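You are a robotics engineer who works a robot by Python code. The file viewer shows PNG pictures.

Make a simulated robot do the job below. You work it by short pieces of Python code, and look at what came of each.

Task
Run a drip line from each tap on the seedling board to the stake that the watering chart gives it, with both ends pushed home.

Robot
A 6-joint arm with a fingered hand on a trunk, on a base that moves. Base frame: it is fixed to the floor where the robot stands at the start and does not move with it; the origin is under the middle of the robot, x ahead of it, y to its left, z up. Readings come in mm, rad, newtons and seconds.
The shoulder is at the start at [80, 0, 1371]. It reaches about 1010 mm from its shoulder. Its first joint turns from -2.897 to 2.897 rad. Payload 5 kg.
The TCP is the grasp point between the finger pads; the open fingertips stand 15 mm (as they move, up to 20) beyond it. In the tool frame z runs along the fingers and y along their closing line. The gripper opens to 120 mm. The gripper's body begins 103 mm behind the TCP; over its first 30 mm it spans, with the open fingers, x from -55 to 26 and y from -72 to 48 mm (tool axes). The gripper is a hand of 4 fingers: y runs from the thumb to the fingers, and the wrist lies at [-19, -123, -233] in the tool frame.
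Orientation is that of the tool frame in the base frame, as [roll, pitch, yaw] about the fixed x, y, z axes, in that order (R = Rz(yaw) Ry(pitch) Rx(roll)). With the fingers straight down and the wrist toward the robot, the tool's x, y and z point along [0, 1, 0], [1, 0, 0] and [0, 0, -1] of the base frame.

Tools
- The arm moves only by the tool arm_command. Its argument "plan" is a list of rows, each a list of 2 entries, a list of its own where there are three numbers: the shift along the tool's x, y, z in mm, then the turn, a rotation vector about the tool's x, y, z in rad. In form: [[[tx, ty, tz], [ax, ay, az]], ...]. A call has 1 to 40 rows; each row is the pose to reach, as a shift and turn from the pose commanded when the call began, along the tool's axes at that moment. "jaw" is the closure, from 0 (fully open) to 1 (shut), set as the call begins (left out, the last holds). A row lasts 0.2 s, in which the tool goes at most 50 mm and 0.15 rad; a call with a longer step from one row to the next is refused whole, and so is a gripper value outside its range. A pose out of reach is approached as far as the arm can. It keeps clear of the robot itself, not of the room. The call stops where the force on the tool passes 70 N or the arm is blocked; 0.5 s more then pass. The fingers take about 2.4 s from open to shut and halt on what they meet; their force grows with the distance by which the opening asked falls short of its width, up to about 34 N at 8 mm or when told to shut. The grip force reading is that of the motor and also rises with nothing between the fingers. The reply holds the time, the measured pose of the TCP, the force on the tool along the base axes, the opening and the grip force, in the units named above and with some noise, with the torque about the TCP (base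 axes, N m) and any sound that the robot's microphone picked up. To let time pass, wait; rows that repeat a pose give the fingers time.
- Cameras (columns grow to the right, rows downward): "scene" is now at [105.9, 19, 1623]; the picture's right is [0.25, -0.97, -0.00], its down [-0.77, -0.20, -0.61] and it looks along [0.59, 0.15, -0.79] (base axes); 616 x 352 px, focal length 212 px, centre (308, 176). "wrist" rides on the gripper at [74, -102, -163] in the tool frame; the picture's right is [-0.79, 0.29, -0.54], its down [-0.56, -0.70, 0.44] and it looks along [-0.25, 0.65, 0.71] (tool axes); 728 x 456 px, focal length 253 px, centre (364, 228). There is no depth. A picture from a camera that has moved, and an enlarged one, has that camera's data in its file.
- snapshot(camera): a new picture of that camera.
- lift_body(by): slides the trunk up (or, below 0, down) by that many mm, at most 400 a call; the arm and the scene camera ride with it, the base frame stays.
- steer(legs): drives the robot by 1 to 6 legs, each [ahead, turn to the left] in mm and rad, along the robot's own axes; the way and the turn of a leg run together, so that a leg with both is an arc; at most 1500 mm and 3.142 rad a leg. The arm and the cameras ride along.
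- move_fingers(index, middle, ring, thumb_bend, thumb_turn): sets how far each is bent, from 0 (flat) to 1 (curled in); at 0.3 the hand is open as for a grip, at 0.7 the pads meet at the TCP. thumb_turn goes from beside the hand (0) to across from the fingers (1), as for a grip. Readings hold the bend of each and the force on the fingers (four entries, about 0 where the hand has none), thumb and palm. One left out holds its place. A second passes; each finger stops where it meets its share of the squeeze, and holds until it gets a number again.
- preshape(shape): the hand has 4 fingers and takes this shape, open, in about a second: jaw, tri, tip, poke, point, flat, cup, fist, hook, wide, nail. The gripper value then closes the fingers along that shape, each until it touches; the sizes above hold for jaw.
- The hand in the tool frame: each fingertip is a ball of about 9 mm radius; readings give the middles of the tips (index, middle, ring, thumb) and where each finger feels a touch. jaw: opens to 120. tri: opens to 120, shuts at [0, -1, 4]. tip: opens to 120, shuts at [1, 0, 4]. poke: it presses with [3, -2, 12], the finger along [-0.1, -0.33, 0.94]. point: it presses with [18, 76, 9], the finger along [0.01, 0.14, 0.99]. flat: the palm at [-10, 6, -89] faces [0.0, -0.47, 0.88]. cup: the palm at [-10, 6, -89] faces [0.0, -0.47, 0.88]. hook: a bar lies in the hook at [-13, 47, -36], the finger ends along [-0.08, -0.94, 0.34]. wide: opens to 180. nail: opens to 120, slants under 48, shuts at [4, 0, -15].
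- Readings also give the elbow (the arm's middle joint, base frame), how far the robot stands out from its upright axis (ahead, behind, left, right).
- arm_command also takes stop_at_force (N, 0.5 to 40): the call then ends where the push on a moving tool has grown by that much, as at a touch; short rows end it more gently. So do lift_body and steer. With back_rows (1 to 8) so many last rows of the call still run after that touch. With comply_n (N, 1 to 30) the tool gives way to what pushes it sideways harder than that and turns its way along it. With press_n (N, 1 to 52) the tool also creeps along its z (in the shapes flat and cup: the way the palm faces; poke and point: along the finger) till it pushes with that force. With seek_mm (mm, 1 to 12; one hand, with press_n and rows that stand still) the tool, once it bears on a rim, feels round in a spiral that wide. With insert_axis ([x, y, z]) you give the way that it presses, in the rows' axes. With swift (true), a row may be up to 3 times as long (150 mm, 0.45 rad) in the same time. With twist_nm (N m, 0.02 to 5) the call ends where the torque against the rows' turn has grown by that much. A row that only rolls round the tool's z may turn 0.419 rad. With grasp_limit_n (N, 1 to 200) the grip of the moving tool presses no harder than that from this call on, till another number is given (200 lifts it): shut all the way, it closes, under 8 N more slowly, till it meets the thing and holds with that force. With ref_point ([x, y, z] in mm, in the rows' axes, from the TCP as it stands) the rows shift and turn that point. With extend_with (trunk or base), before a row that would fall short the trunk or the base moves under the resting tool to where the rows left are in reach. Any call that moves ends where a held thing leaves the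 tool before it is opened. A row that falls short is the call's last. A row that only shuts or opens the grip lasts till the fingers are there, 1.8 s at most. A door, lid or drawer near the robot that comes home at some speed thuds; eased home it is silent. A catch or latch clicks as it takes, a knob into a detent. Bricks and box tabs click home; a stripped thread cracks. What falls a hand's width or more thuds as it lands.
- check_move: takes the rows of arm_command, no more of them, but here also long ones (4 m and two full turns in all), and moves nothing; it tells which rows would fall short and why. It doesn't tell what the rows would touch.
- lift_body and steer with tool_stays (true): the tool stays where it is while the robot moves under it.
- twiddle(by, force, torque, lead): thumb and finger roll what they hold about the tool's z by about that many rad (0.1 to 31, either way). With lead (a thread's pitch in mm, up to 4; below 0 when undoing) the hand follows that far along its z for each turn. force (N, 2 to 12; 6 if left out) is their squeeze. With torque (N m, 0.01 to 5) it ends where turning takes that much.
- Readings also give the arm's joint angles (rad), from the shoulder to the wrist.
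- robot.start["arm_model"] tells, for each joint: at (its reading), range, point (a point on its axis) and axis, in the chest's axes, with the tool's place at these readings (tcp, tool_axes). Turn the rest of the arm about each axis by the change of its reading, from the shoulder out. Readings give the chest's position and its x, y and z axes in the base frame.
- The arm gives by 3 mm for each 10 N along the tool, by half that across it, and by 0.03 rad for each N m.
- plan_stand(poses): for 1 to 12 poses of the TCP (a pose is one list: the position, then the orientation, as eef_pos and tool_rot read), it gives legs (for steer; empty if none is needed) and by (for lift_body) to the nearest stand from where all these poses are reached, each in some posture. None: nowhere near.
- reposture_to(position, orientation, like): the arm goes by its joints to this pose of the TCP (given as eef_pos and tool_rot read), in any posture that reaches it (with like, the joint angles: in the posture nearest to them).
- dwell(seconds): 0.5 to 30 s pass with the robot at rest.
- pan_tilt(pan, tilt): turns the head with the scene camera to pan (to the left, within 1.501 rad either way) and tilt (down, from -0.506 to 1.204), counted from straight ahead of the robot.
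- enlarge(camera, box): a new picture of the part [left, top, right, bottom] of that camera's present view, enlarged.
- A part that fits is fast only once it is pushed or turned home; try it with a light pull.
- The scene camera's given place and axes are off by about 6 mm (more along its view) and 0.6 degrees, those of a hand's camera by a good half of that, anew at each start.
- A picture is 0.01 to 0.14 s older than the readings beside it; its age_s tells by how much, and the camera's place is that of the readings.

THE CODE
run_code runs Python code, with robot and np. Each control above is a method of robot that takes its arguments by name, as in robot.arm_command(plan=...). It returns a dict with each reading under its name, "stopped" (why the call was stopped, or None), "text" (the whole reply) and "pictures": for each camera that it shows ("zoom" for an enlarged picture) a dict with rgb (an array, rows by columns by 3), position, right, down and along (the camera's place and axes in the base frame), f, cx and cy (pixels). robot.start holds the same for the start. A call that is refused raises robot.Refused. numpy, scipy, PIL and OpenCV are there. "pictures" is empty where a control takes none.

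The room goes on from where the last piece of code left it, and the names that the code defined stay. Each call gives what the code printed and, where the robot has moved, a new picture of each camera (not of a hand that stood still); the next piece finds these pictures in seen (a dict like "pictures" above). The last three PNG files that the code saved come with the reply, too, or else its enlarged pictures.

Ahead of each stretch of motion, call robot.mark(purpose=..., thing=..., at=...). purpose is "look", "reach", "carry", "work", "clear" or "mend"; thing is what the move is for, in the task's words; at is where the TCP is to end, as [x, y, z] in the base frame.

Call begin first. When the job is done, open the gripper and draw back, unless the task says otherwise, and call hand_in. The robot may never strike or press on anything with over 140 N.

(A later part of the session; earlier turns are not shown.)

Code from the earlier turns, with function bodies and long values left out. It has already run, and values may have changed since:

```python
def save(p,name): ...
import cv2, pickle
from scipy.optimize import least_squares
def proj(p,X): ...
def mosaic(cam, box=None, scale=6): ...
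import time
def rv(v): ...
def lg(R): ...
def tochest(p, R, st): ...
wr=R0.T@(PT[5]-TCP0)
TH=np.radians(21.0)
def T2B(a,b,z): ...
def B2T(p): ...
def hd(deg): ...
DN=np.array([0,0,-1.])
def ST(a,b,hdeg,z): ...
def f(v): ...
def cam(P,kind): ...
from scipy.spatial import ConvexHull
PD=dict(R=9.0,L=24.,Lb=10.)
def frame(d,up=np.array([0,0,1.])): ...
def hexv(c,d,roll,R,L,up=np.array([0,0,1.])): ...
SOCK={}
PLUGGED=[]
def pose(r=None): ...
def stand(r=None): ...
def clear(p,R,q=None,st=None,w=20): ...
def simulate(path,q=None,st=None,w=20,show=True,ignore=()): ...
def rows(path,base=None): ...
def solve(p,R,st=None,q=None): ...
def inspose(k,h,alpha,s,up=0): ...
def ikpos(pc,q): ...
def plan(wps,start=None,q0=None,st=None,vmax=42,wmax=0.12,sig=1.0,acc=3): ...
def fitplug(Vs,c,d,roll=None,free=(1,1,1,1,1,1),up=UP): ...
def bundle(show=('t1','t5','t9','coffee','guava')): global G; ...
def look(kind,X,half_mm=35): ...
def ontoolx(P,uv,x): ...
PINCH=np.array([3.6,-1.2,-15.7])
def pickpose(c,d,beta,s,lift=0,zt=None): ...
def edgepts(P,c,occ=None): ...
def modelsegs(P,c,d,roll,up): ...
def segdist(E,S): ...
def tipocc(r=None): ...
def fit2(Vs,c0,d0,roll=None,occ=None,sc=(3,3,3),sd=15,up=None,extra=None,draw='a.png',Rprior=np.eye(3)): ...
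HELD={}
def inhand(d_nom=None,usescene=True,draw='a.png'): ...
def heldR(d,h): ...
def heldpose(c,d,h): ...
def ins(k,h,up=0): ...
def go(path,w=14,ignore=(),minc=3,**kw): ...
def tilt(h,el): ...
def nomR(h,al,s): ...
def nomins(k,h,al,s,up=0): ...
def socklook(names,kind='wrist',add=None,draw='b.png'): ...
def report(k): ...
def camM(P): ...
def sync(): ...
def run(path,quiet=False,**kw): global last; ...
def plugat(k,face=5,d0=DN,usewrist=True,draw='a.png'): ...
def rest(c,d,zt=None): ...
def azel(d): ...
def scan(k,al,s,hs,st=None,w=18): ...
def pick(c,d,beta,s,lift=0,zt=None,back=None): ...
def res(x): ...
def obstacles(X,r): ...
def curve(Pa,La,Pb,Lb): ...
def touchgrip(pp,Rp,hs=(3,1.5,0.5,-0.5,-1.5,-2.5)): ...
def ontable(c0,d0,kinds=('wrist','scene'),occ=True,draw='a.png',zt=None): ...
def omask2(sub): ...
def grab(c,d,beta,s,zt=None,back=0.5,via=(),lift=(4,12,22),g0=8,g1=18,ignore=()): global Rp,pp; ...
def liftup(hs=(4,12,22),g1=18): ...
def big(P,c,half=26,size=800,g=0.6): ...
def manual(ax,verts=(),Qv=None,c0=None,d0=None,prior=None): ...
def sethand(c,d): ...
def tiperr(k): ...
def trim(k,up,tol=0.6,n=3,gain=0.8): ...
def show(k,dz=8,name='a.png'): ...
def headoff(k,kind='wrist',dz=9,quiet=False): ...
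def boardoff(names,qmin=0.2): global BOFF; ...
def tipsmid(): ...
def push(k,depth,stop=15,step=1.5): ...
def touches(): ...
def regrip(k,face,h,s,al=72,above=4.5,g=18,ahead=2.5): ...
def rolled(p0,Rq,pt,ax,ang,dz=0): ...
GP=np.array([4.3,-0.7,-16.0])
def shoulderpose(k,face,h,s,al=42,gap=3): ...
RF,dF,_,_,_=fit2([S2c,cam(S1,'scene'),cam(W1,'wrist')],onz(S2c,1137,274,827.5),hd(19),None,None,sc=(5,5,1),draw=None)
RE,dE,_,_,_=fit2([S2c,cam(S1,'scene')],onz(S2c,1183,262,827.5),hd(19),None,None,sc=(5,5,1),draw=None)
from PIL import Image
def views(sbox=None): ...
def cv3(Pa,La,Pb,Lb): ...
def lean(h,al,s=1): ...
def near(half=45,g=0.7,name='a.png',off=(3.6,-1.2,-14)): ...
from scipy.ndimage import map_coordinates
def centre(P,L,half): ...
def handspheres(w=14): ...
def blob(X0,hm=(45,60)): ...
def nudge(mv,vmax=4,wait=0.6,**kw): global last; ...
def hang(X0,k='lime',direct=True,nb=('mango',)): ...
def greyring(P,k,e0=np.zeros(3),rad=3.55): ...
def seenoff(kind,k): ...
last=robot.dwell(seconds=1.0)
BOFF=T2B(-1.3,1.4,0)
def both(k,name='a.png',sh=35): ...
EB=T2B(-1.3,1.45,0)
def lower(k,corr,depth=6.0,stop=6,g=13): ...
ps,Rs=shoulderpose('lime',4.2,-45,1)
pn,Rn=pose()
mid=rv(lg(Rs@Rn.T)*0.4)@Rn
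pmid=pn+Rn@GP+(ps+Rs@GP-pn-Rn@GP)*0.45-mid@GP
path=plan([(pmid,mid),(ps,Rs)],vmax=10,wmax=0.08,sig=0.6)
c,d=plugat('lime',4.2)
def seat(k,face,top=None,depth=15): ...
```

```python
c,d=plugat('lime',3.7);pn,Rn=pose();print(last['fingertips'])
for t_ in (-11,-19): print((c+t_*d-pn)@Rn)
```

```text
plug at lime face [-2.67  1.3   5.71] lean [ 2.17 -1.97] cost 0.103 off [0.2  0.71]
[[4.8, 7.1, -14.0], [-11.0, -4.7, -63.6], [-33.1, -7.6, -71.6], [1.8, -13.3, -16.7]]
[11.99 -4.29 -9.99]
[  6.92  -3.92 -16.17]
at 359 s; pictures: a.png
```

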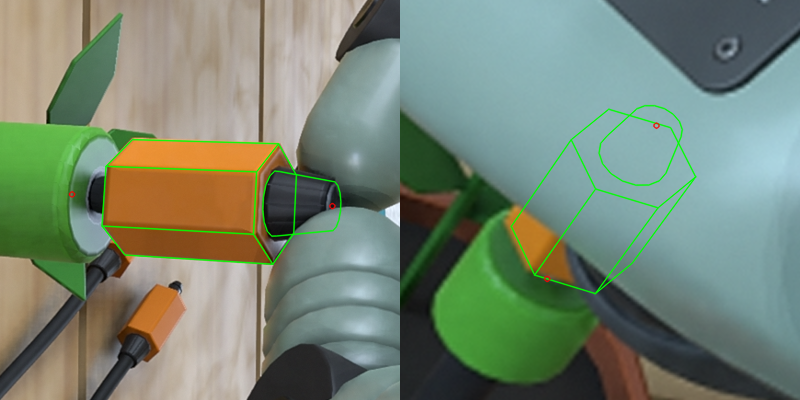

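```python
pn,Rn=pose();bk=-hd(-45)*1.2
run([(pn+bk*min(1,z_/4)-[0,0,z_],Rn) for z_ in (2,4,6,8,10,12,14,16,17,17,17)],stop_at_force=24)
print('tips mid',B2T(tipsmid()-SOCK['lime']-BOFF));Z=near(30,0.6,'b.png')
```

```text
t 361.5 T [ 734.16 -693.49  965.81] F [4.2, 0.6, 19.4] Tq [0.1, 0.23, -0.03] w 1.2 gf 8.1 ff [14.2, 0.0, 0.0, 0.0, 13.4, 0.1] tips [4.8, 7.1, -14.0] [-0.4, -12.2, -17.5] q [0.634, 0.279, 0.0, 2.155, 0.576, -1.592, -1.384] stop: None
   > mean force: [3.66, 1.2, 19.08]
   > touch: [[9.0, 2.0, -10.5], -, -, [5.7, -6.7, -11.5]]
   > joints allow a turn about the tool's z of: [3.142, -0.698]
   > heard: snap
   miss [ 0.84 -0.51  9.02] [ 0.24 -0.15  0.01]
tips mid [ 0.99 -0.34 30.6 ]
at 362 s; pictures: scene, wrist, b.png
```

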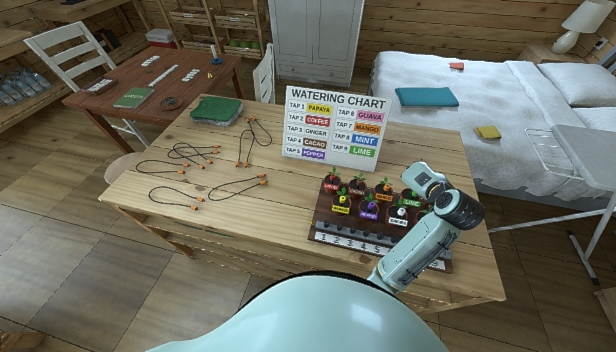

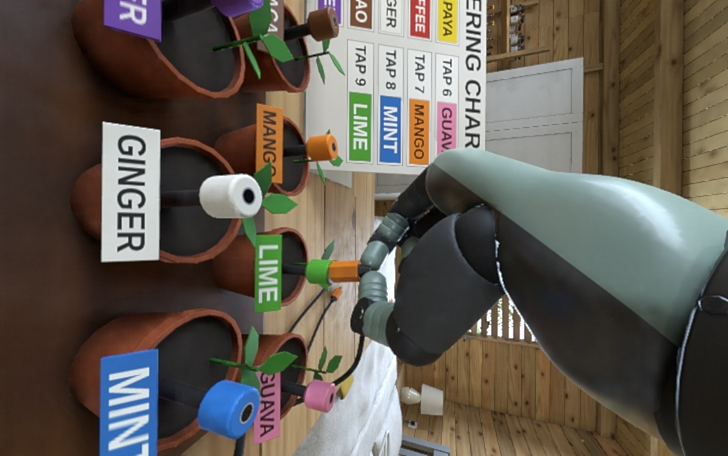

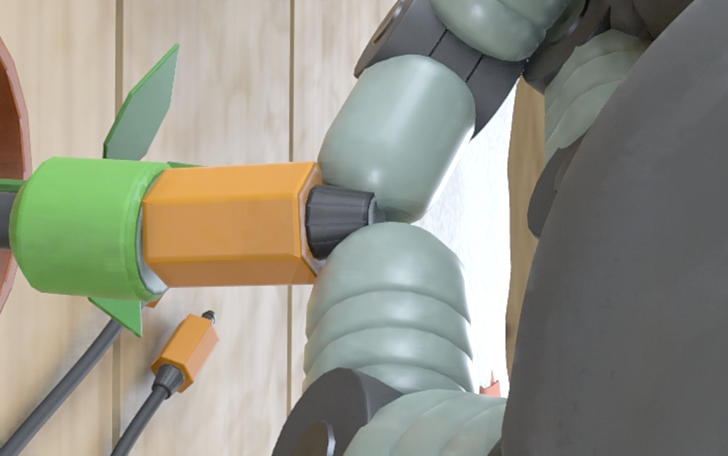

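```python
def unseat(h,back=55,up=8,unload=11,jaw=0.74,side=0):
    pn,Rn=pose();robot.mark(purpose='clear',thing='drip line end',at=(pn-hd(h)*back+hd(h+90)*side+[0,0,up]).round().tolist())
    W_=[(0,unload*0.5),(0,unload),(0,unload+1),(0.05,unload+2),(0.2,unload+2+up*0.2),(0.45,unload+2+up*0.45),(0.75,unload+2+up*0.75),(0.93,unload+2+up*0.93),(1,unload+2+up)]
    run([(pn+(hd(h+90)*side-hd(h)*back)*f_+[0,0,z_],Rn) for f_,z_ in W_],jaw=jaw)
unseat(-45,unload=9)
PLUGGED.append('lime')
W0,Sm=views([350,130,520,290])
```

```text
t 363.7 T [ 694.48 -654.73  975.04] F [0.6, -0.4, -0.3] Tq [0.02, 0.0, 0.04] w 31.4 gf 0.1 ff [0.0, 0.1, 0.0, 0.0, 0.0, 0.0] tips [3.4, 24.9, -13.7] [2.2, -25.6, -16.1] q [0.611, 0.201, 0.0, 2.33, 0.56, -1.67, -1.323] stop: None
   > joints allow a turn about the tool's z of: [2.967, -0.349]
   miss [-0.79 -0.14 -9.77] [-0.18  0.59 -0.13]
at 364 s; pictures: scene, wrist, w.png, s.png
```

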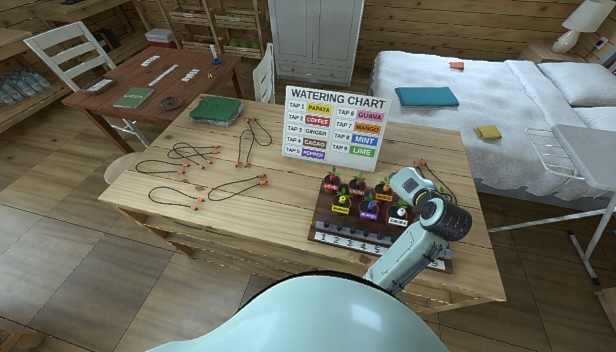

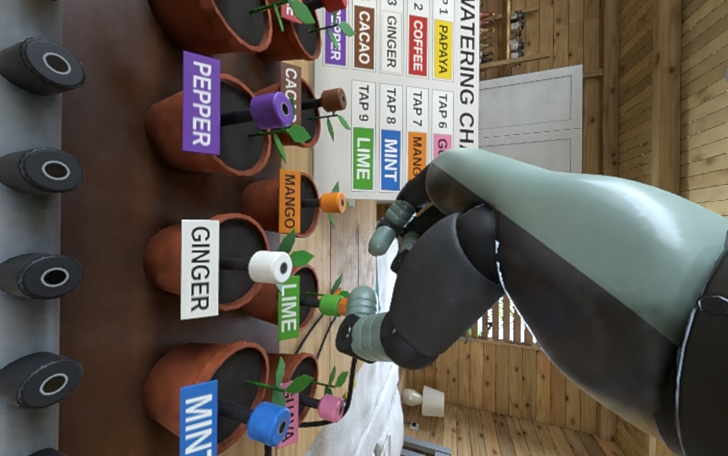

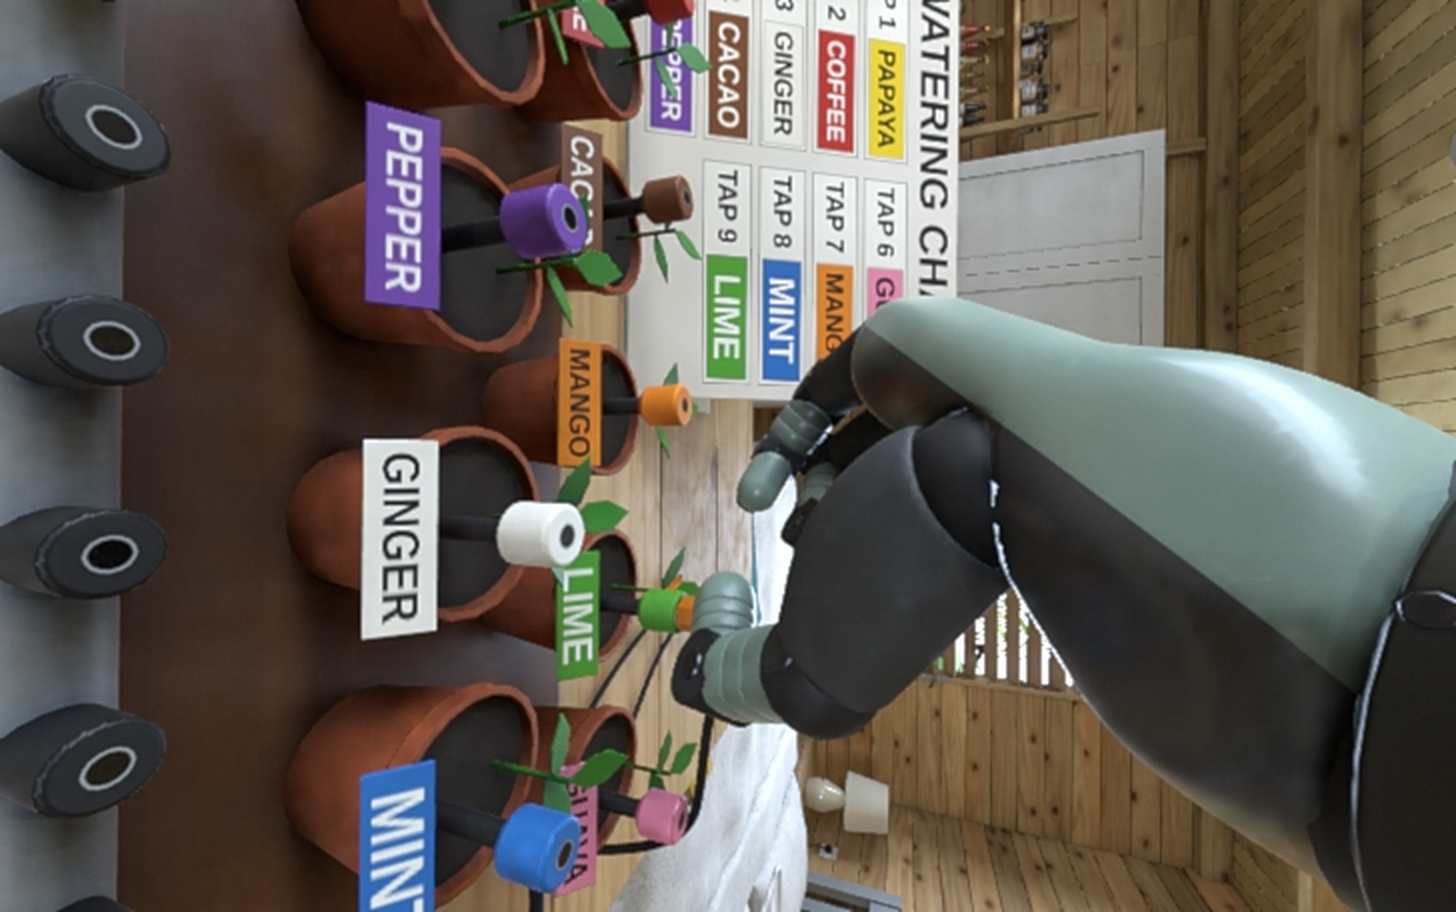

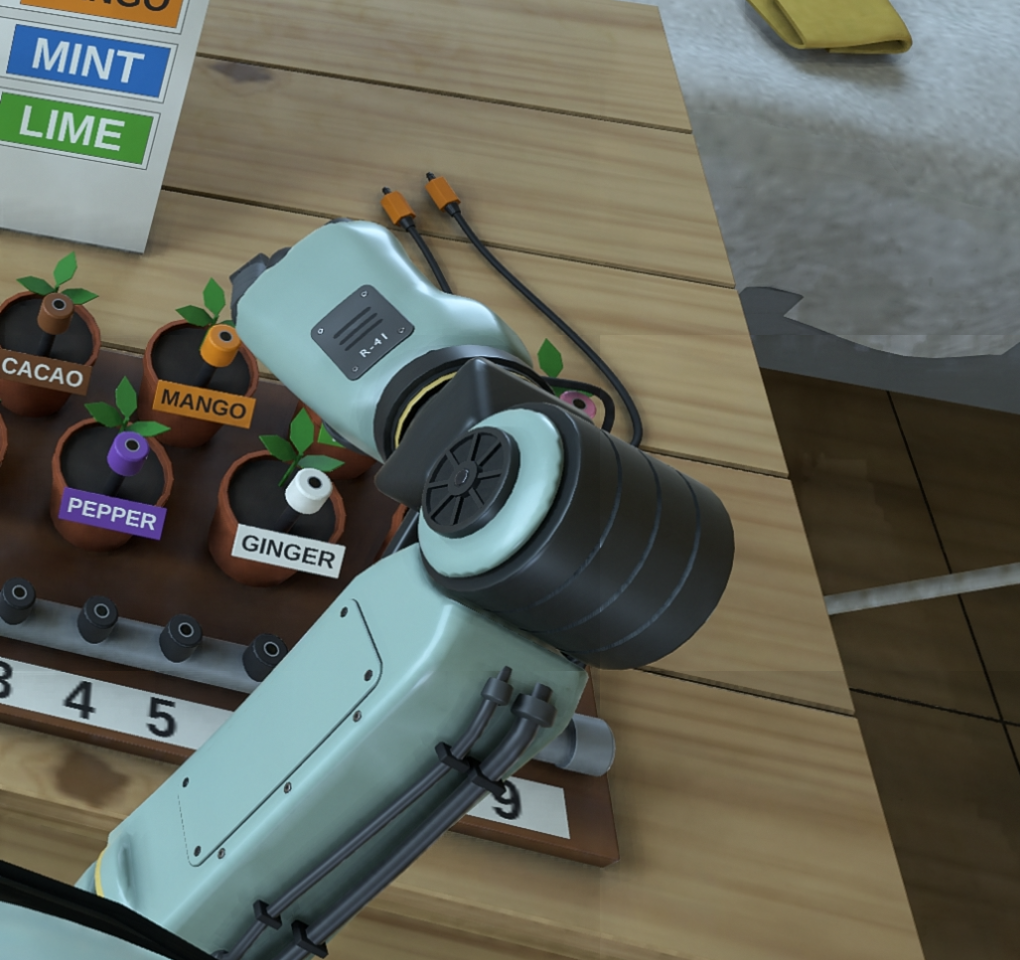

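```python
st0=stand();print(B2T(np.array([st0[0],st0[1],0])),np.degrees(st0[2]-TH),st0[3])
def wdist(p,R,st): pc,Rc=tochest(p,R,st);return np.linalg.norm(pc+Rc@wr-[80,0,0])
for a_,z_ in ((143,1291),(143,1200),(143,1130),(100,1200),(60,1291),(60,1200)):
    st_=ST(a_,-442,0,z_);print('stand',a_,z_)
    for nm,(p_,R_) in (('F',pick(RF,dF,13,1,back=1.5)),('E',pick(RE-dE*40,dE,13,1,back=1.5)),('mint-30',nomins('mint',-30,80,1)),('mint-45',nomins('mint',-45,80,1)),('t8-25',nomins('t8',-25,80,1)),('t8-40',nomins('t8',-40,80,1))):
        q=solve(p_,R_,st_)
        if q is None: print('   ',nm,'far',round(wdist(p_,R_,st_)));continue
        o=clear(p_,R_,q,st_,16);[o.pop(k_) for k_ in ([nm[:-3]] if '-' in nm else ['table'])]
        print('   ',nm,round(wdist(p_,R_,st_)),q[[1,3,4,5,6]],[(k,round(v)) for k,v in sorted(o.items(),key=lambda t:t[1])[:3]])
```

```text
[ 143.02 -443.62    0.  ] -0.5063209760680701 1292.1
stand 143 1291
    F 702 [ 0.77  0.94 -0.37 -1.11  0.95] [('lime', 28), ('mango', 35), ('pepper', 36)]
    E 709 [ 0.8   0.89 -0.36 -1.07  0.93] [('lime', 9), ('ginger', 37), ('leaf ginger', 44)]
    mint-30 435 [-0.04  2.13  1.24 -1.3  -2.45] [('ginger', 11), ('leaf mint', 12), ('leaf ginger', 21)]
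    mint-45 399 [-0.16  2.24  0.98 -0.99 -2.28] [('ginger', 5), ('leaf mint', 10), ('leaf ginger', 12)]
    t8-25 466 [-0.12  2.02  1.41 -1.52 -2.7 ] [('t7', 1), ('t9', 7), ('t6', 9)]
    t8-40 427 [-0.27  2.15  1.28 -1.19 -2.64] [('t7', 1), ('t6', 4), ('t9', 17)]
stand 143 1200
    F 674 [ 0.82  1.12 -0.34 -1.32  0.86] [('pepper', -12), ('leaf ginger', 0), ('leaf pepper', 2)]
    E 681 [ 0.84  1.08 -0.33 -1.29  0.84] [('lime', -12), ('ginger', -9), ('leaf ginger', -2)]
    mint-30 384 [ 0.09  2.29  1.18 -1.41 -2.17] [('ginger', 11), ('leaf mint', 12), ('leaf ginger', 21)]
    mint-45 342 [-0.02  2.42  0.85 -1.19 -2.  ] [('ginger', 5), ('leaf mint', 10), ('leaf ginger', 12)]
    t8-25 405 [-0.04  2.22  1.4  -1.57 -2.42] [('t7', 1), ('t9', 7), ('t6', 9)]
    t8-40 360 [-0.19  2.36  1.19 -1.29 -2.34] [('t7', 1), ('t6', 4), ('t9', 17)]
stand 143 1130
    F 661 [ 0.88  1.2  -0.33 -1.46  0.81] [('t4', -29), ('pot pepper', -26), ('leaf ginger', -25)]
    E 668 [ 0.9   1.16 -0.32 -1.43  0.8 ] [('ginger', -34), ('leaf ginger', -29), ('lime', -23)]
    mint-30 356 [ 0.24  2.38  1.16 -1.5  -1.95] [('ginger', 11), ('leaf mint', 12), ('leaf ginger', 21)]
    mint-45 311 [ 0.15  2.51  0.79 -1.37 -1.8 ] [('ginger', 5), ('leaf mint', 10), ('leaf ginger', 12)]
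    t8-25 367 [ 0.07  2.34  1.4  -1.61 -2.19] [('t7', 1), ('t9', 7), ('t6', 9)]
    t8-40 317 [-0.06  2.5   1.13 -1.39 -2.1 ] [('t7', 1), ('t6', 4), ('t9', 17)]
stand 100 1200
    F 714 [ 0.96  0.84 -0.37 -1.2   0.93] [('pepper', 19), ('lime', 20), ('mango', 23)]
    E 720 [ 0.98  0.79 -0.36 -1.16  0.92] [('lime', 1), ('ginger', 20), ('leaf ginger', 27)]
    mint-30 405 [ 0.14  2.22  1.11 -1.33 -2.15] [('ginger', 11), ('leaf mint', 12), ('leaf ginger', 21)]
    mint-45 367 [ 0.05  2.34  0.75 -1.13 -1.95] [('ginger', 5), ('leaf mint', 10), ('leaf ginger', 12)]
    t8-25 418 [-0.    2.18  1.33 -1.47 -2.4 ] [('t7', 1), ('t9', 7), ('t6', 9)]
    t8-40 375 [-0.14  2.32  1.09 -1.19 -2.29] [('t7', 1), ('t6', 4), ('t9', 17)]
stand 60 1291
    F far 776
    E far 781
    mint-30 473 [ 0.08  2.    1.14 -1.15 -2.4 ] [('ginger', 11), ('leaf mint', 12), ('leaf ginger', 21)]
    mint-45 442 [-0.02  2.1   0.8  -0.86 -2.15] [('ginger', 5), ('leaf mint', 10), ('leaf ginger', 12)]
    t8-25 491 [-0.04  1.93  1.33 -1.31 -2.66] [('t7', 1), ('t9', 7), ('t6', 9)]
    t8-40 455 [-0.16  2.06  1.15 -0.97 -2.53] [('t7', 1), ('t6', 4), ('t9', 17)]
stand 60 1200
    F far 751
    E far 756
    mint-30 427 [ 0.19  2.15  1.05 -1.27 -2.14] [('ginger', 11), ('leaf mint', 12), ('leaf ginger', 21)]
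    mint-45 392 [ 0.11  2.26  0.67 -1.08 -1.92] [('ginger', 5), ('leaf mint', 10), ('leaf ginger', 12)]
    t8-25 433 [ 0.04  2.13  1.27 -1.39 -2.39] [('t7', 1), ('t9', 7), ('t6', 9)]
    t8-40 392 [-0.08  2.26  1.   -1.11 -2.24] [('t7', 1), ('t6', 4), ('t9', 17)]
at 364 s; pictures: none, as the robot has not moved
```

```python
c,d=ontable(RF,dF,kinds=('scene',),occ=False)
c,d=RF,dF
pp,Rp=pick(c,d,13,1,back=1.5)
pn,Rn=pose()
path=plan([(pn+T2B(5,8,55),None),(T2B(790,-680,1035),None),(T2B(900,-725,945),None),(pp+[0,0,26],Rp,'j')],vmax=30,wmax=0.10,sig=0.9)
robot.mark(purpose='reach',thing='drip line behind the board, for the mint stake',at=pp.round().tolist())
go(path,w=27,jaw=0.78,grasp_limit_n=200)
c,d=ontable(c,d,kinds=('wrist',))
W0,Sm=views([350,130,520,290])
```

```text
plug [ 959.81 -744.1   828.55] (np.float64(22.8), np.float64(-3.5)) cost 0.035 [0. 0.]
rows 23 ikerr 0.0 margin 0.15 dq 0.14 min|j6| 1.17 wd 693 qend [ 0.33  0.78  1.   -0.36 -1.17  0.92] [('table', (27, 22)), ('lime', (39, 0)), ('leaf ginger', (41, 0)), ('pepper', (41, 20))]
t 368.6 T [ 961.24 -743.54  843.59] F [0.0, 0.3, 0.6] Tq [-0.02, 0.0, 0.02] w 26.7 gf 0.1 ff [0.0, 0.0, 0.1, 0.0, 0.0, 0.1] tips [3.6, 22.2, -14.8] [3.3, -22.9, -17.2] q [0.323, 0.78, 0.0, 1.002, -0.363, -1.171, 0.925] stop: None
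   > joints allow a turn about the tool's z of: [0.524, -1.571]
   miss [3.21 2.74 1.46] [-0.03 -0.54  0.16]
plug [ 961.76 -743.75  828.97] (np.float64(25.4), np.float64(0.6)) cost 0.088 [0. 0.]
at 369 s; pictures: scene, wrist, a.png, w.png, s.png
```

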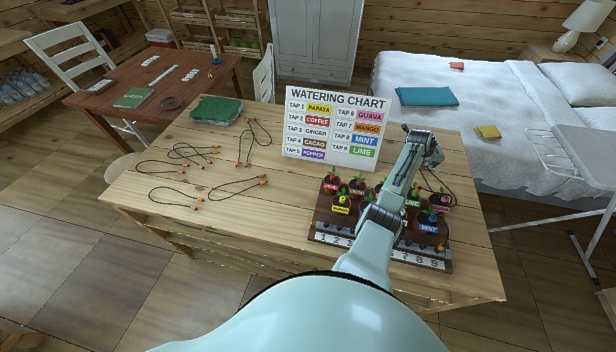

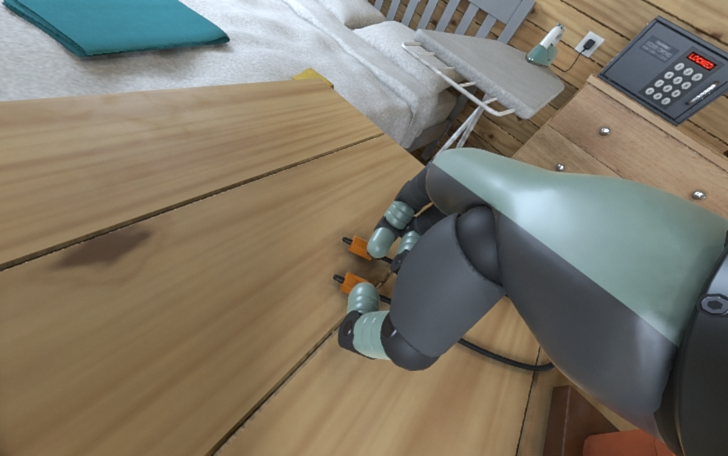

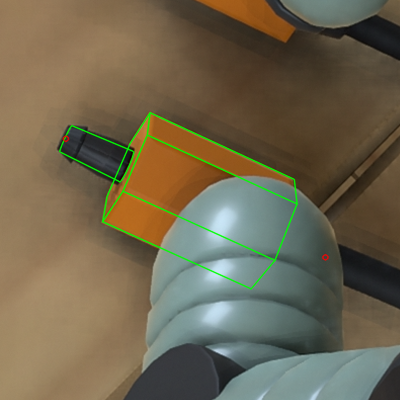

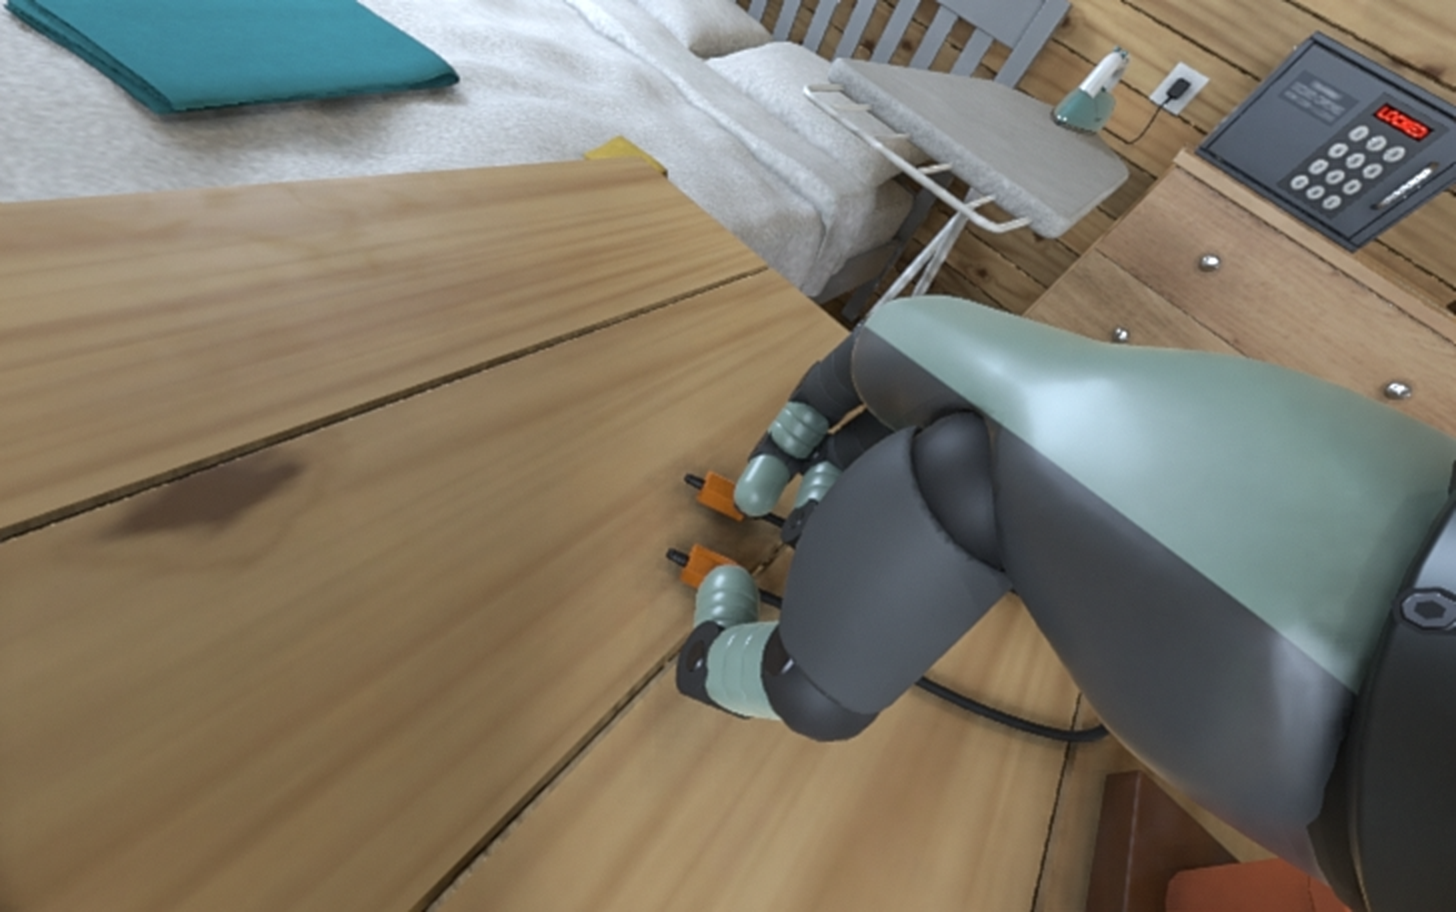

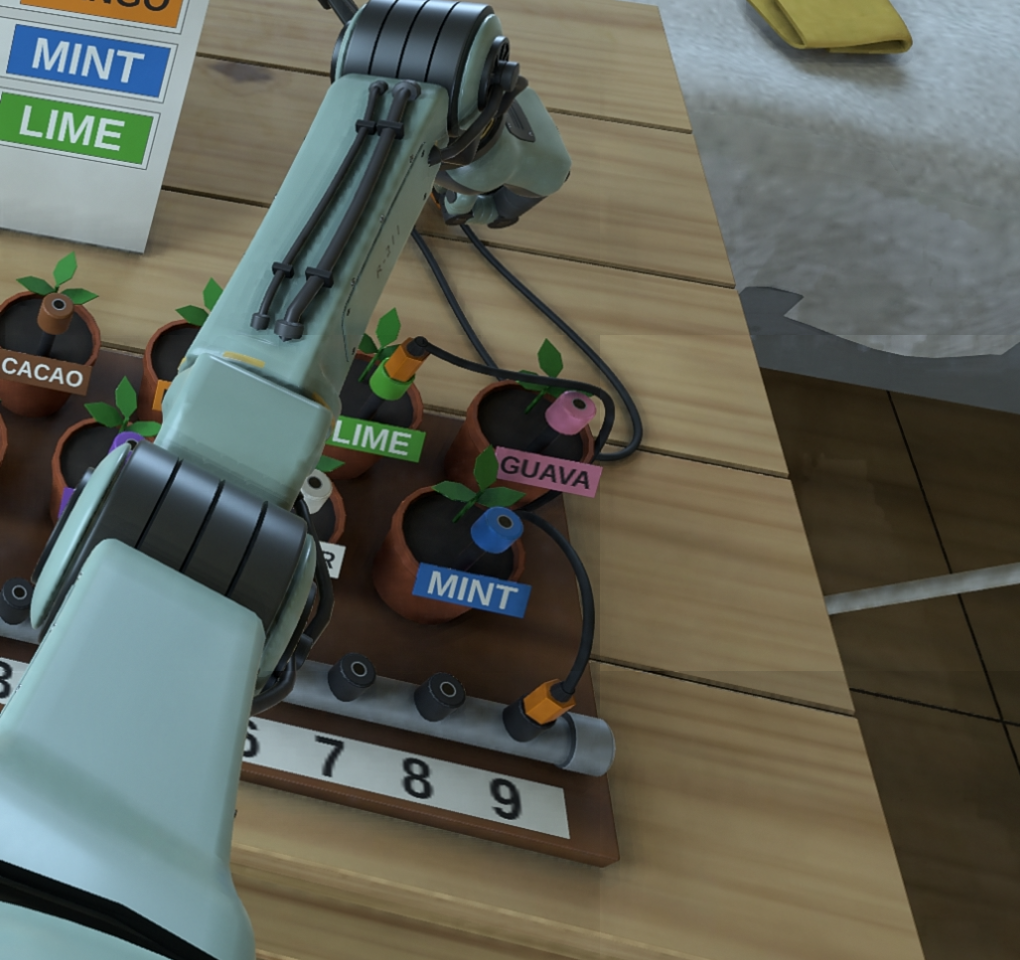

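```python
ok=grab(c,d,13,1,zt=821,back=1.5,g0=8)
print(ok)
if ok:
    liftup(g1=16);inhand(Rp.T@d,usescene=False)
else: near()
```

```text
rows 4 ikerr 0.0 margin 0.85 dq 0.03 min|j6| 1.11 wd 704 qend [ 0.32  0.78  0.92 -0.39 -1.11  0.98] [('lime', (32, 3)), ('mango', (38, 3)), ('pepper', (39, 3)), ('chart', (43, 3))]
down: pinch [ 959.21 -744.23  839.11] off [-1.29  0.16  5.91] F [-0.3, 0.6, 2.9] Tq [-0.04, -0.13, 0.03] [2.9, 0.0, 0.0, 0.1, 0.0, 0.0] ['mean force: [-1.06, 1.5, 3.87]', 'touch: [[0.4, 37.8, -10.9], -, -, -]']
gap 27.1 [5.0, 0.1, 0.0, 0.0, 4.5, 0.0] ['touch: [[0.2, 3.7, -7.2], -, -, [-1.8, -8.8, -6.1]]']
True
t 374.7 T [ 959.59 -746.07  831.88] F [0.0, 0.6, 1.4] Tq [-0.02, -0.01, -0.01] w 0.0 gf 6.5 ff [0.0, 0.0, 0.1, 0.0, 0.0, 0.0] tips [5.3, 6.2, -13.8] [1.7, -10.2, -15.6] q [0.321, 0.796, 0.0, 0.949, -0.38, -1.161, 0.958] stop: stopped in row 3: the held thing left the tool; the commanded pose is now the measured one
   > joints allow a turn about the tool's z of: [0.524, -1.571]
   > stopped in row 3: the held thing left the tool; the commanded pose is now the measured one
   miss [ -0.09   0.12 -12.68] [-0.1   0.06  0.1 ]
held c [ 2.12 -2.58  1.68] rel. tips [-1.38 -0.58 16.38] alpha 78.0 yaw -2.4 roll 71 cost 0.094 off [0. 0.] tip [21.66 -3.4   5.85]
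at 375 s; pictures: scene, wrist, a.png
```

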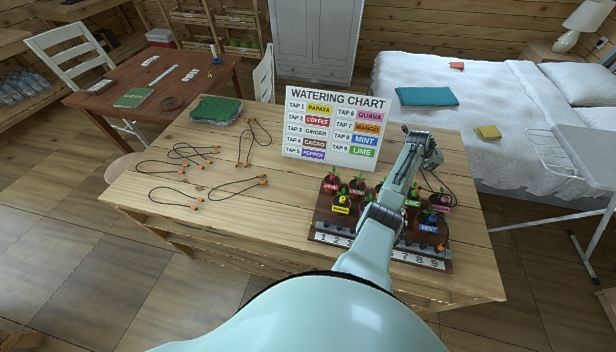

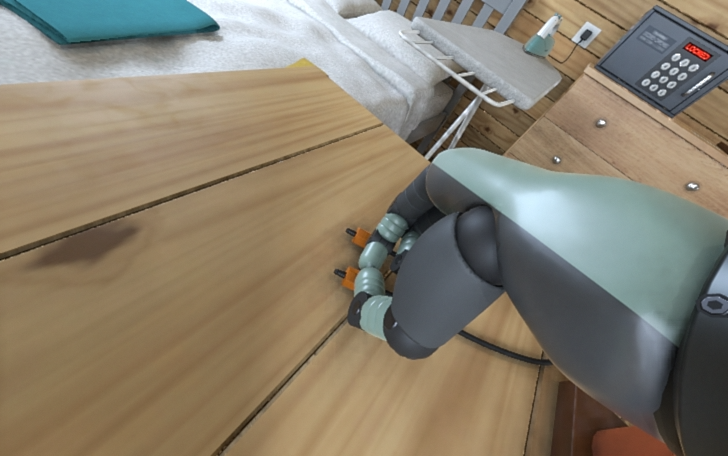

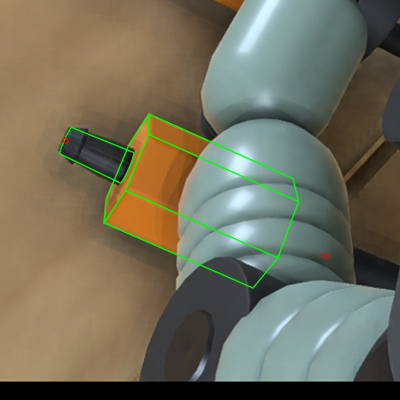

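```python
cF,dF_=ontable(c,d,kinds=('wrist',),zt=821)
cE,dE_=ontable(RE+T2B(3,0,1.5),dE,kinds=('wrist',),zt=821,draw='b.png')
pp,Rp=pick(cF,dF_,13,1,back=1.5,zt=821);print((cF-pp)@Rp,(cE-pp)@Rp)
```

```text
plug [ 960.99 -743.52  829.32] (np.float64(25.1), np.float64(0.6)) cost 0.088 [0. 0.]
plug [ 981.93 -779.58  828.93] (np.float64(25.1), np.float64(3.3)) cost 0.120 [0. 0.]
[  4.19  -1.35 -11.58] [ 8.9  39.99 -9.04]
at 375 s; pictures: a.png, b.png
```

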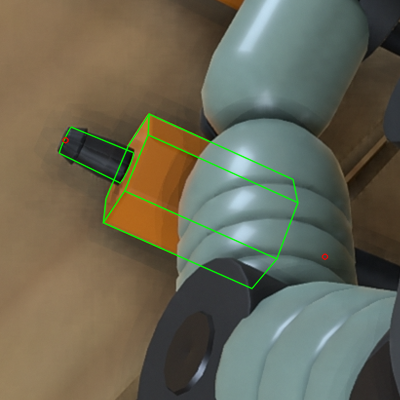

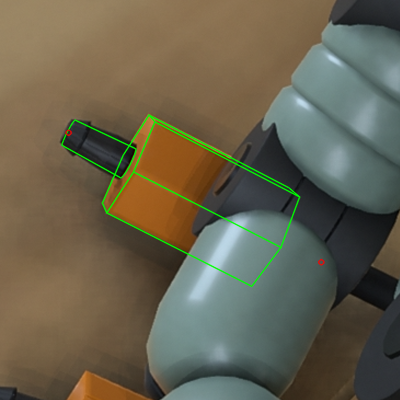

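```python
def grab(c,d,beta,s,zt=None,back=1.5,via=(),g0=8,rake=0,ignore=(),jaw=None):
    """rake: shift (mm) toward the thumb, made low over the table, to get away from a neighbour on the index's side"""
    global pp,Rp
    pp,Rp=pick(c,d,beta,s,zt=zt,back=back);y=Rp[:,1]*[1,1,0];y/=np.linalg.norm(y);via=list(via)
    if rake:
        via+=[(pp-y*3.6+[0,0,12],Rp),(pp-y*3.8+[0,0,4],Rp),(pp-y*(rake-2)+[0,0,3.2],Rp)];pp=pp-y*rake
    path=plan(via+[(pp+[0,0,1.5],Rp)],vmax=6 if rake else 18,wmax=0.09,sig=0.3 if rake else 0.5)
    go(path,w=27,ignore=('table',)+tuple(ignore),minc=2,quiet=True,**({} if jaw is None else {'jaw':jaw}))
    p0,Rq=pose();e=pp-p0;e[2]=0
    run([(p0+e,Rp)]*5,press_n=3,insert_axis=(Rq.T@DN).tolist(),quiet=True);p,R=pose()
    print('down: pinch',B2T(p+R@PINCH),'off',B2T(p-pp),'F',last['ft_force'],last['finger forces'],[l for l in last['text'].split('\n') if l.startswith(('touch','mean'))])
    ff=last['finger forces']
    if ff[0]+ff[4]<0.8 or (p-pp)[2]>1.5: print('NAILS NOT ON THE TABLE');return False
    p0,Rq=pose()
    run([(p0,Rq)]*4,jaw=1.0,grasp_limit_n=g0,press_n=3,insert_axis=(Rq.T@DN).tolist(),quiet=True)
    ti=np.array(last['fingertips']);gap=np.linalg.norm(ti[0]-ti[3]);print('gap %.1f'%gap,last['finger forces'],[l for l in last['text'].split('\n') if l.startswith('touch')])
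    return gap>26
robot.mark(purpose='mend',thing='drip line behind the board, for the mint stake',at=pp.round().tolist())
pn,Rn=pose();run([(pn+[0,0,1],Rn)]*3,jaw=0.80,grasp_limit_n=200,quiet=True);print(last['fingertips'])
ok=grab(cF,dF_,13,1,zt=821,rake=12)
if ok:
    liftup(g1=16);inhand(Rp.T@dF_,usescene=False)
else: near()
```

```text
[[3.4, 22.5, -14.7], [-11.5, -4.2, -56.0], [-32.6, -7.8, -66.4], [3.2, -21.4, -17.4]]
rows 6 ikerr 0.0 margin 0.85 dq 0.01 min|j6| 1.13 wd 701 qend [ 0.3   0.76  0.97 -0.4  -1.14  0.99] [('pepper', (32, 5)), ('mango', (34, 5)), ('lime', (35, 3)), ('chart', (35, 5))]
down: pinch [ 955.52 -733.68  830.5 ] off [ 0.66 -0.61 -2.69] F [-0.2, 0.2, 2.0] [0.0, 0.1, 0.1, 0.0, 1.6, 0.1] ['mean force: [-0.23, 0.43, 0.19]', 'touch: [-, -, -, [-2.9, -24.4, -7.3]]']
gap 28.7 [4.1, 0.0, 0.1, 0.0, 4.8, 0.0] ['touch: [[4.0, 6.3, -13.5], -, -, [2.1, -10.8, -13.1]]']
t 381.6 T [ 955.08 -734.56  834.96] F [-0.7, -1.1, 0.0] Tq [0.0, -0.03, -0.02] w 6.9 gf 6.5 ff [6.3, 0.1, 0.1, 0.0, 6.2, 0.0] tips [5.3, 10.7, -13.1] [3.9, -16.4, -16.8] q [0.305, 0.759, 0.0, 1.016, -0.389, -1.182, 0.965] stop: None
   > touch: [[0.4, 5.5, -8.3], -, -, [4.0, -9.1, -11.3]]
   > joints allow a turn about the tool's z of: [0.524, -1.571]
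   miss [-1.   -0.08 -1.32] [0.02 0.11 0.02]
held c [ 2.89 -1.36 -9.2 ] rel. tips [-1.71  1.49  5.75] alpha 80.7 yaw -0.2 roll 12 cost 0.166 off [0. 0.] tip [22.62 -1.43 -5.97]
at 382 s; pictures: scene, wrist, a.png
```

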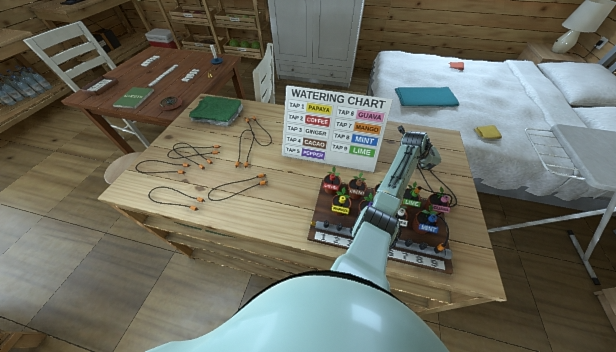

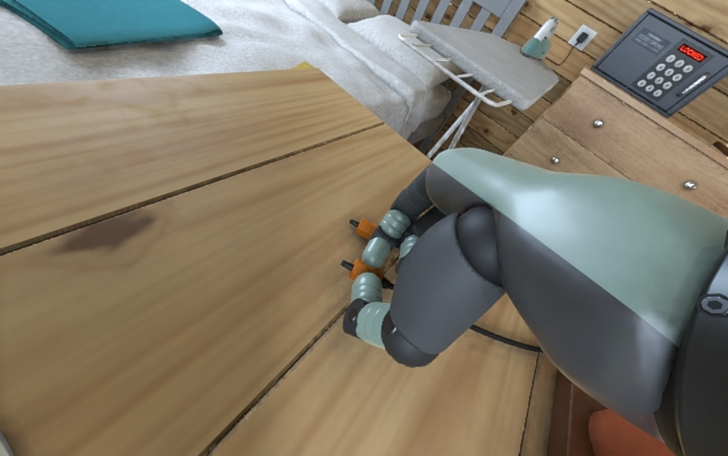

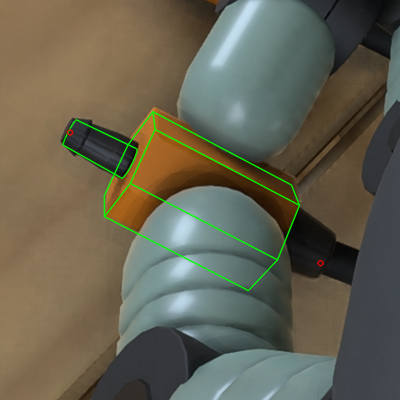

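```python
PROF=[(11.2,2.85),(14,2.7),(17.4,2.15),(17.5,2.6),(20,1.8)]
def ctrl(P,c,d,roll,up,occ):
    """control points (3D) and tangents on the visible edges of a plug"""
    o=P['position'];V=hexv(c,d,roll,7.85,22,up);X=[];T=[];Wt=[]
    side=[(o-(V[i]+V[(i+1)%6])/2)@((V[i]+V[(i+1)%6])/2-c-d*11)>0 for i in range(6)];fr=(o-c-d*11)@d>0;bk=(o-c+d*11)@d<0
    def add(a,b,n,w):
        for t in (np.arange(n)+.7)/(n+.4): X.append(a+(b-a)*t);T.append(b-a);Wt.append(w)
    for i in range(6):
        j=(i+1)%6
        if side[i] or fr: add(V[i],V[j],4,1. if side[i]!=fr else .7)
        if side[i] or bk: add(V[6+i],V[6+j],4,1. if side[i]!=bk else .7)
        if side[i] or side[i-1]: add(V[i],V[6+i],10,1. if side[i]!=side[i-1] else .7)
    nh=len(X);v=c+15*d-o;n=np.cross(d,v);n/=np.linalg.norm(n);m=np.cross(n,d);m*=-np.sign(m@v)
    for sg in (1,-1):
        for (t0,r0),(t1,r1),k in ((PROF[0],PROF[1],3),(PROF[1],PROF[2],3),(PROF[3],PROF[4],3)): add(c+d*t0+sg*n*r0,c+d*t1+sg*n*r1,k,1.5)
        add(c-d*11.5+sg*n*PD['c0'],c-d*18.5+sg*n*PD['c1'],4,1.)
    far=-1 if (d@v)<0 else 1
    for a in (-0.6,0,0.6):
        X.append(c+20*d+1.8*(np.sin(a)*n+far*np.cos(a)*m));T.append(np.cos(a)*n-far*np.sin(a)*m);Wt.append(1.5)
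    X=np.array(X);T=np.array(T);U=proj(P,X);keep=np.ones(len(X),bool);hull=proj(P,V);hull=hull[ConvexHull(hull).vertices].astype(np.float32)
    for i in range(nh,len(X)):
        if ((X[i]-c)@d>0)!=fr if (X[i]-c)@d>0 else not bk:
            keep[i]=cv2.pointPolygonTest(hull,(float(U[i,0]),float(U[i,1])),True)<-2
    if occ is not None:
        for S in occ:
            dd=(S[:3]-o)@P['along']
            if dd>30: keep&=~((np.linalg.norm(U-proj(P,S[:3]),axis=1)<(S[3]+0.7)*P['f']/dd)&(np.linalg.norm(X-o,axis=1)>np.linalg.norm(S[:3]-o)-6))
    H_,W_=P['rgb'].shape[:2];keep&=(U[:,0]>6)&(U[:,0]<W_-6)&(U[:,1]>6)&(U[:,1]<H_-6)
    return X[keep],T[keep],np.array(Wt)[keep]
def rapid(Vs,c0,d0,up,prior,occ=None,rolls=(0,0.26,0.52,0.78),shifts=(0,),draw='a.png',free=0.5):
    Gs=[]
    for P in Vs:
        s=P['f']/((c0-P['position'])@P['along']);I=cv2.GaussianBlur(np.sqrt(P['rgb'].astype(np.float32)+4),(0,0),1.0);gy,gx=np.gradient(I,axis=(0,1));Gs.append((gx,gy,s))
    def gather(P,G_,c,d,ro,wmm,e):
        X,T,Wt=ctrl(P,c,d,ro,up,occ)
        if len(X)==0: return None
        U=proj(P,X)+e*G_[2];t=proj(P,X+T*0.01)-proj(P,X);t/=np.linalg.norm(t,axis=1)[:,None]+1e-12;N=t[:,::-1]*[1,-1]
        k=np.linspace(-wmm,wmm,41)*G_[2];Q=U[:,None]+k[None,:,None]*N[:,None]-.5
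        gn=np.zeros(Q.shape[:2]);gt=gn.copy()
        for ch in range(3):
            a=map_coordinates(G_[0][...,ch],[Q[...,1],Q[...,0]],order=1);b=map_coordinates(G_[1][...,ch],[Q[...,1],Q[...,0]],order=1)
            gn+=(a*N[:,:1]+b*N[:,1:])**2;gt+=(a*t[:,:1]+b*t[:,1:])**2
        g=np.sqrt(np.clip(gn-3*gt,0,None));gs=np.sqrt(g)*np.exp(-(k/G_[2]/wmm)**2*0.8);i=gs.argmax(1);lo=np.clip(i[:,None]+np.arange(-2,3),0,40);gg=np.take_along_axis(g,lo,1)**2+1e-9
        kk=(k[lo]*gg).sum(1)/gg.sum(1);st_=np.clip(g[np.arange(len(i)),i]/0.25,0,1)
        return X,N,U+kk[:,None]*N,Wt*st_,(np.clip(g[:,19:22].max(1)/0.35,0,1)*Wt).sum(),Wt.sum()
    best=None
    for sh in shifts:
      for r0 in rolls:
        c,d,ro=c0+sh*d0,d0.copy(),r0;es=[np.zeros(2) for _ in Vs]
        for wmm in (2.0,1.6,1.2,0.8,0.5,0.4):
            D=[gather(P,G_,c,d,ro,wmm,e) for P,G_,e in zip(Vs,Gs,es)]
            def res(x):
                Q=rv(x[3:6]);out=[]
                for i,(P,G_,Dv) in enumerate(zip(Vs,Gs,D)):
                    if Dv is None: continue
                    X,N,M,w=Dv[:4];e=((proj(P,c+x[:3]+(X-c)@Q.T)+(x[6:8] if i else 0)*G_[2]-M)*N).sum(1)/G_[2];f=max(wmm/4,0.12)*(1 if G_[2]>4 else 1.6)
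                    out.append(np.sqrt(w)*np.sign(e)*np.sqrt(np.log1p((e/f)**2))*0.7)
                return np.concatenate(out+[prior(c+x[:3],Q@d),x[6:8]/free,[x[3:6]@d*0.3]])
            x=least_squares(res,np.r_[np.zeros(6),es[-1] if len(Vs)>1 else (0,0)],x_scale=[1,1,1,.1,.1,.1,1,1],max_nfev=8).x
            Q=rv(x[3:6]);v0=Q@(hexv(c,d,ro,1,0,up)[0]-c);c=c+x[:3];d=Q@d;_,u,v=frame(d,up);ro=np.arctan2(v0@v,v0@u)
            if len(Vs)>1: es=[es[0]]+[x[6:8]]*(len(Vs)-1)
        D=[Dv for Dv in (gather(P,G_,c,d,ro,0.4,e) for P,G_,e in zip(Vs,Gs,es)) if Dv is not None];sc=sum(Dv[4] for Dv in D)/(sum(Dv[5] for Dv in D)+5)-0.004*(prior(c,d)**2).sum()
        if best is None or sc>best[0]: best=(sc,c,d,ro,es)
    sc,c,d,ro,es=best
    if draw:
        ims=[]
        for P,e in zip(Vs,es):
            Q=big(P,c,25,500,0.6);im=Q['show'].copy();X,T,Wt=ctrl(Q,c,d,ro,up,occ)
            for u in proj(Q,X)+e*10: cv2.circle(im,tuple(((u-.5)*16).astype(int)),28,(0,255,0),-1,cv2.LINE_AA,4)
            ims.append(im)
        Image.fromarray(np.hstack(ims)).save(draw)
    return c,d,ro,sc,es[-1]
def inhand(d_nom=None,usescene=False,draw='a.png'):
    p,R=pose();m=(np.array(last['fingertips'][0])+last['fingertips'][3])/2
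    d0=HELD['d'] if d_nom is None else d_nom;n=np.array([0,0,1.])-d0*d0[2];n/=np.linalg.norm(n)
    c0=HELD['c'] if d_nom is None else m+4.5*n+[0,0.7,0]
    Vs=[look('wrist',p+R@c0,28)]+([look('scene',p+R@c0,40)] if usescene else [])
    def prior(c,d):
        e=R.T@(c-p)-m;dt=R.T@d;return np.array([(e[1]-0.7)/0.4,(e@n-4.5)/2.0,e@d0/5,(dt[1]-d0[1])/0.06,(dt@n)/0.15])
    c,d,ro,sc,off=rapid(Vs,p+R@c0,R@d0,R@n,prior,tipocc(),rolls=(0,0.26,0.52,0.78) if d_nom is not None or HELD.get('roll') is None else (HELD['roll'],HELD['roll']+.25,HELD['roll']-.25),shifts=(-3,0,3) if d_nom is not None else (0,),draw=draw)
    HELD.update(c=R.T@(c-p),d=R.T@d,roll=ro,Vs=Vs);dt=HELD['d']
    print('held c',HELD['c'],'rel. tips',HELD['c']-m,'alpha %.1f yaw %.1f roll %.0f score %.2f'%(np.degrees(np.arctan2(dt[0],dt[2])),np.degrees(np.arcsin(dt[1])),np.degrees(ro)%60,sc),'off',off,'tip',HELD['c']+20*dt)
t0=time.time();inhand(Rp.T@(dF_*[1,1,0]));print(time.time()-t0)
```

```text
held c [  3.79  -1.95 -11.06] rel. tips [-0.81  0.9   3.89] alpha 79.7 yaw -1.0 roll 6 score 0.82 off [0. 0.] tip [23.47 -2.31 -7.5 ]
5.4501793384552
at 382 s; pictures: a.png
```

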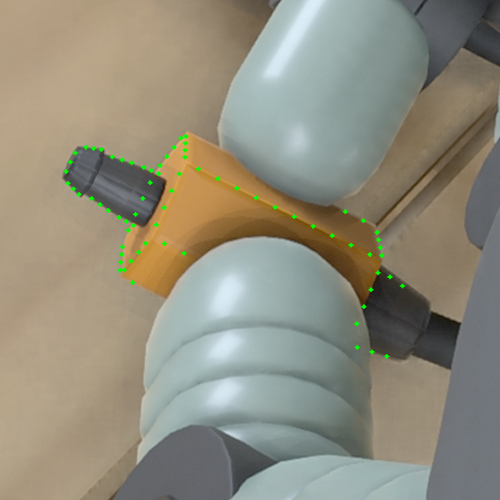

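```python
H=-30;BOFF=EB.copy()
pn,Rn=pose();ph,Rh=ins('mint',H,14)
path=plan([(pn+T2B(-25,-10,70),None),(T2B(850,-800,1010),None),(T2B(745,-815,1050),None),(T2B(672,-770,1020),None),(ph+[0,0,16],Rh,'j'),(ph,Rh)],vmax=26,wmax=0.10,sig=0.8)
for p_,R_ in path[::3]: print(B2T(p_),azel(R_[:,2]))
simulate(path,ignore=('mint',))
```

```text
[ 952.95 -735.42  840.94] (np.float64(15.5), np.float64(-76.6))
[ 936.15 -742.27  887.28] (np.float64(10.0), np.float64(-75.2))
[ 910.36 -758.22  930.8 ] (np.float64(-4.8), np.float64(-74.0))
[ 881.72 -778.05  968.4 ] (np.float64(-22.1), np.float64(-69.8))
[ 853.9  -796.2  1003.01] (np.float64(-33.0), np.float64(-62.3))
[ 814.08 -805.13 1023.68] (np.float64(-38.3), np.float64(-52.6))
[ 770.36 -811.31 1040.27] (np.float64(-40.5), np.float64(-41.5))
[ 726.88 -803.56 1042.27] (np.float64(-39.8), np.float64(-30.4))
[ 681.72 -774.98 1022.6 ] (np.float64(-36.0), np.float64(-19.6))
[ 651.64 -742.31  979.83] (np.float64(-30.5), np.float64(-10.9))
rows 29 ikerr 0.0 margin 0.36 dq 0.17 min|j6| 1.19 wd 682 qend [ 1.03 -0.03  2.16  1.24 -1.31 -2.39] [('ginger', (21, 28)), ('table', (25, 0)), ('leaf mint', (26, 28)), ('leaf ginger', (31, 28))]
at 382 s; pictures: none, as the robot has not moved
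```

```python
robot.mark(purpose='carry',thing='drip line end, to the mint stake',at=ins('mint',H,3)[0].round().tolist())
go(path,ignore=('mint',))
inhand();boardoff(['mint','ginger','lime']);print(B2T(tiperr('mint')));report('mint')
Qa,Qb=both('mint','b.png')
Sm=cam(mosaic('scene',[380,130,520,290],6),'scene'); save(Sm,'s.png')
```

```text
rows 29 ikerr 0.0 margin 0.36 dq 0.17 min|j6| 1.19 wd 682 qend [ 1.03 -0.03  2.16  1.24 -1.31 -2.39] [('ginger', (21, 28)), ('table', (25, 0)), ('leaf mint', (25, 28)), ('leaf ginger', (31, 28))]
t 387.8 T [ 648.97 -744.56  970.9 ] F [-0.4, -0.4, -0.5] Tq [0.02, -0.01, -0.02] w 5.6 gf 7.2 ff [7.7, 0.1, 0.0, 0.0, 7.6, 0.1] tips [5.3, 10.7, -13.1] [3.9, -16.4, -16.8] q [1.037, -0.023, 0.0, 2.145, 1.244, -1.314, -2.396] stop: None
   > touch: [[1.2, 4.0, -7.3], -, -, [2.1, -9.6, -10.2]]
   > joints allow a turn about the tool's z of: [1.571, -1.222]
   miss [-0.76 -4.85 -1.12] [0.14 0.11 0.34]
held c [ 3.64 -1.84 -9.96] rel. tips [-0.96  1.01  4.99] alpha 81.9 yaw 0.4 roll 5 score 0.76 off [0. 0.] tip [23.44 -1.7  -7.15]
  head mint offset 2.00 radius 9.40 q 0.78 dir 93.6
  head ginger offset 2.25 radius 9.50 q 0.20 dir 119.9
  head lime offset 2.05 radius 9.10 q 0.39 dir 102.4
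  board offset [-0.39  1.97  0.  ] resid [-0.01 -0.04]
[ 0.19 -6.47  3.89]
   tip-socket [-0.2  -4.5   3.89] face [-0.   -4.89 12.88] lean deg [-1.26  2.5 ]
at 388 s; pictures: scene, wrist, a.png, b.png, s.png
```

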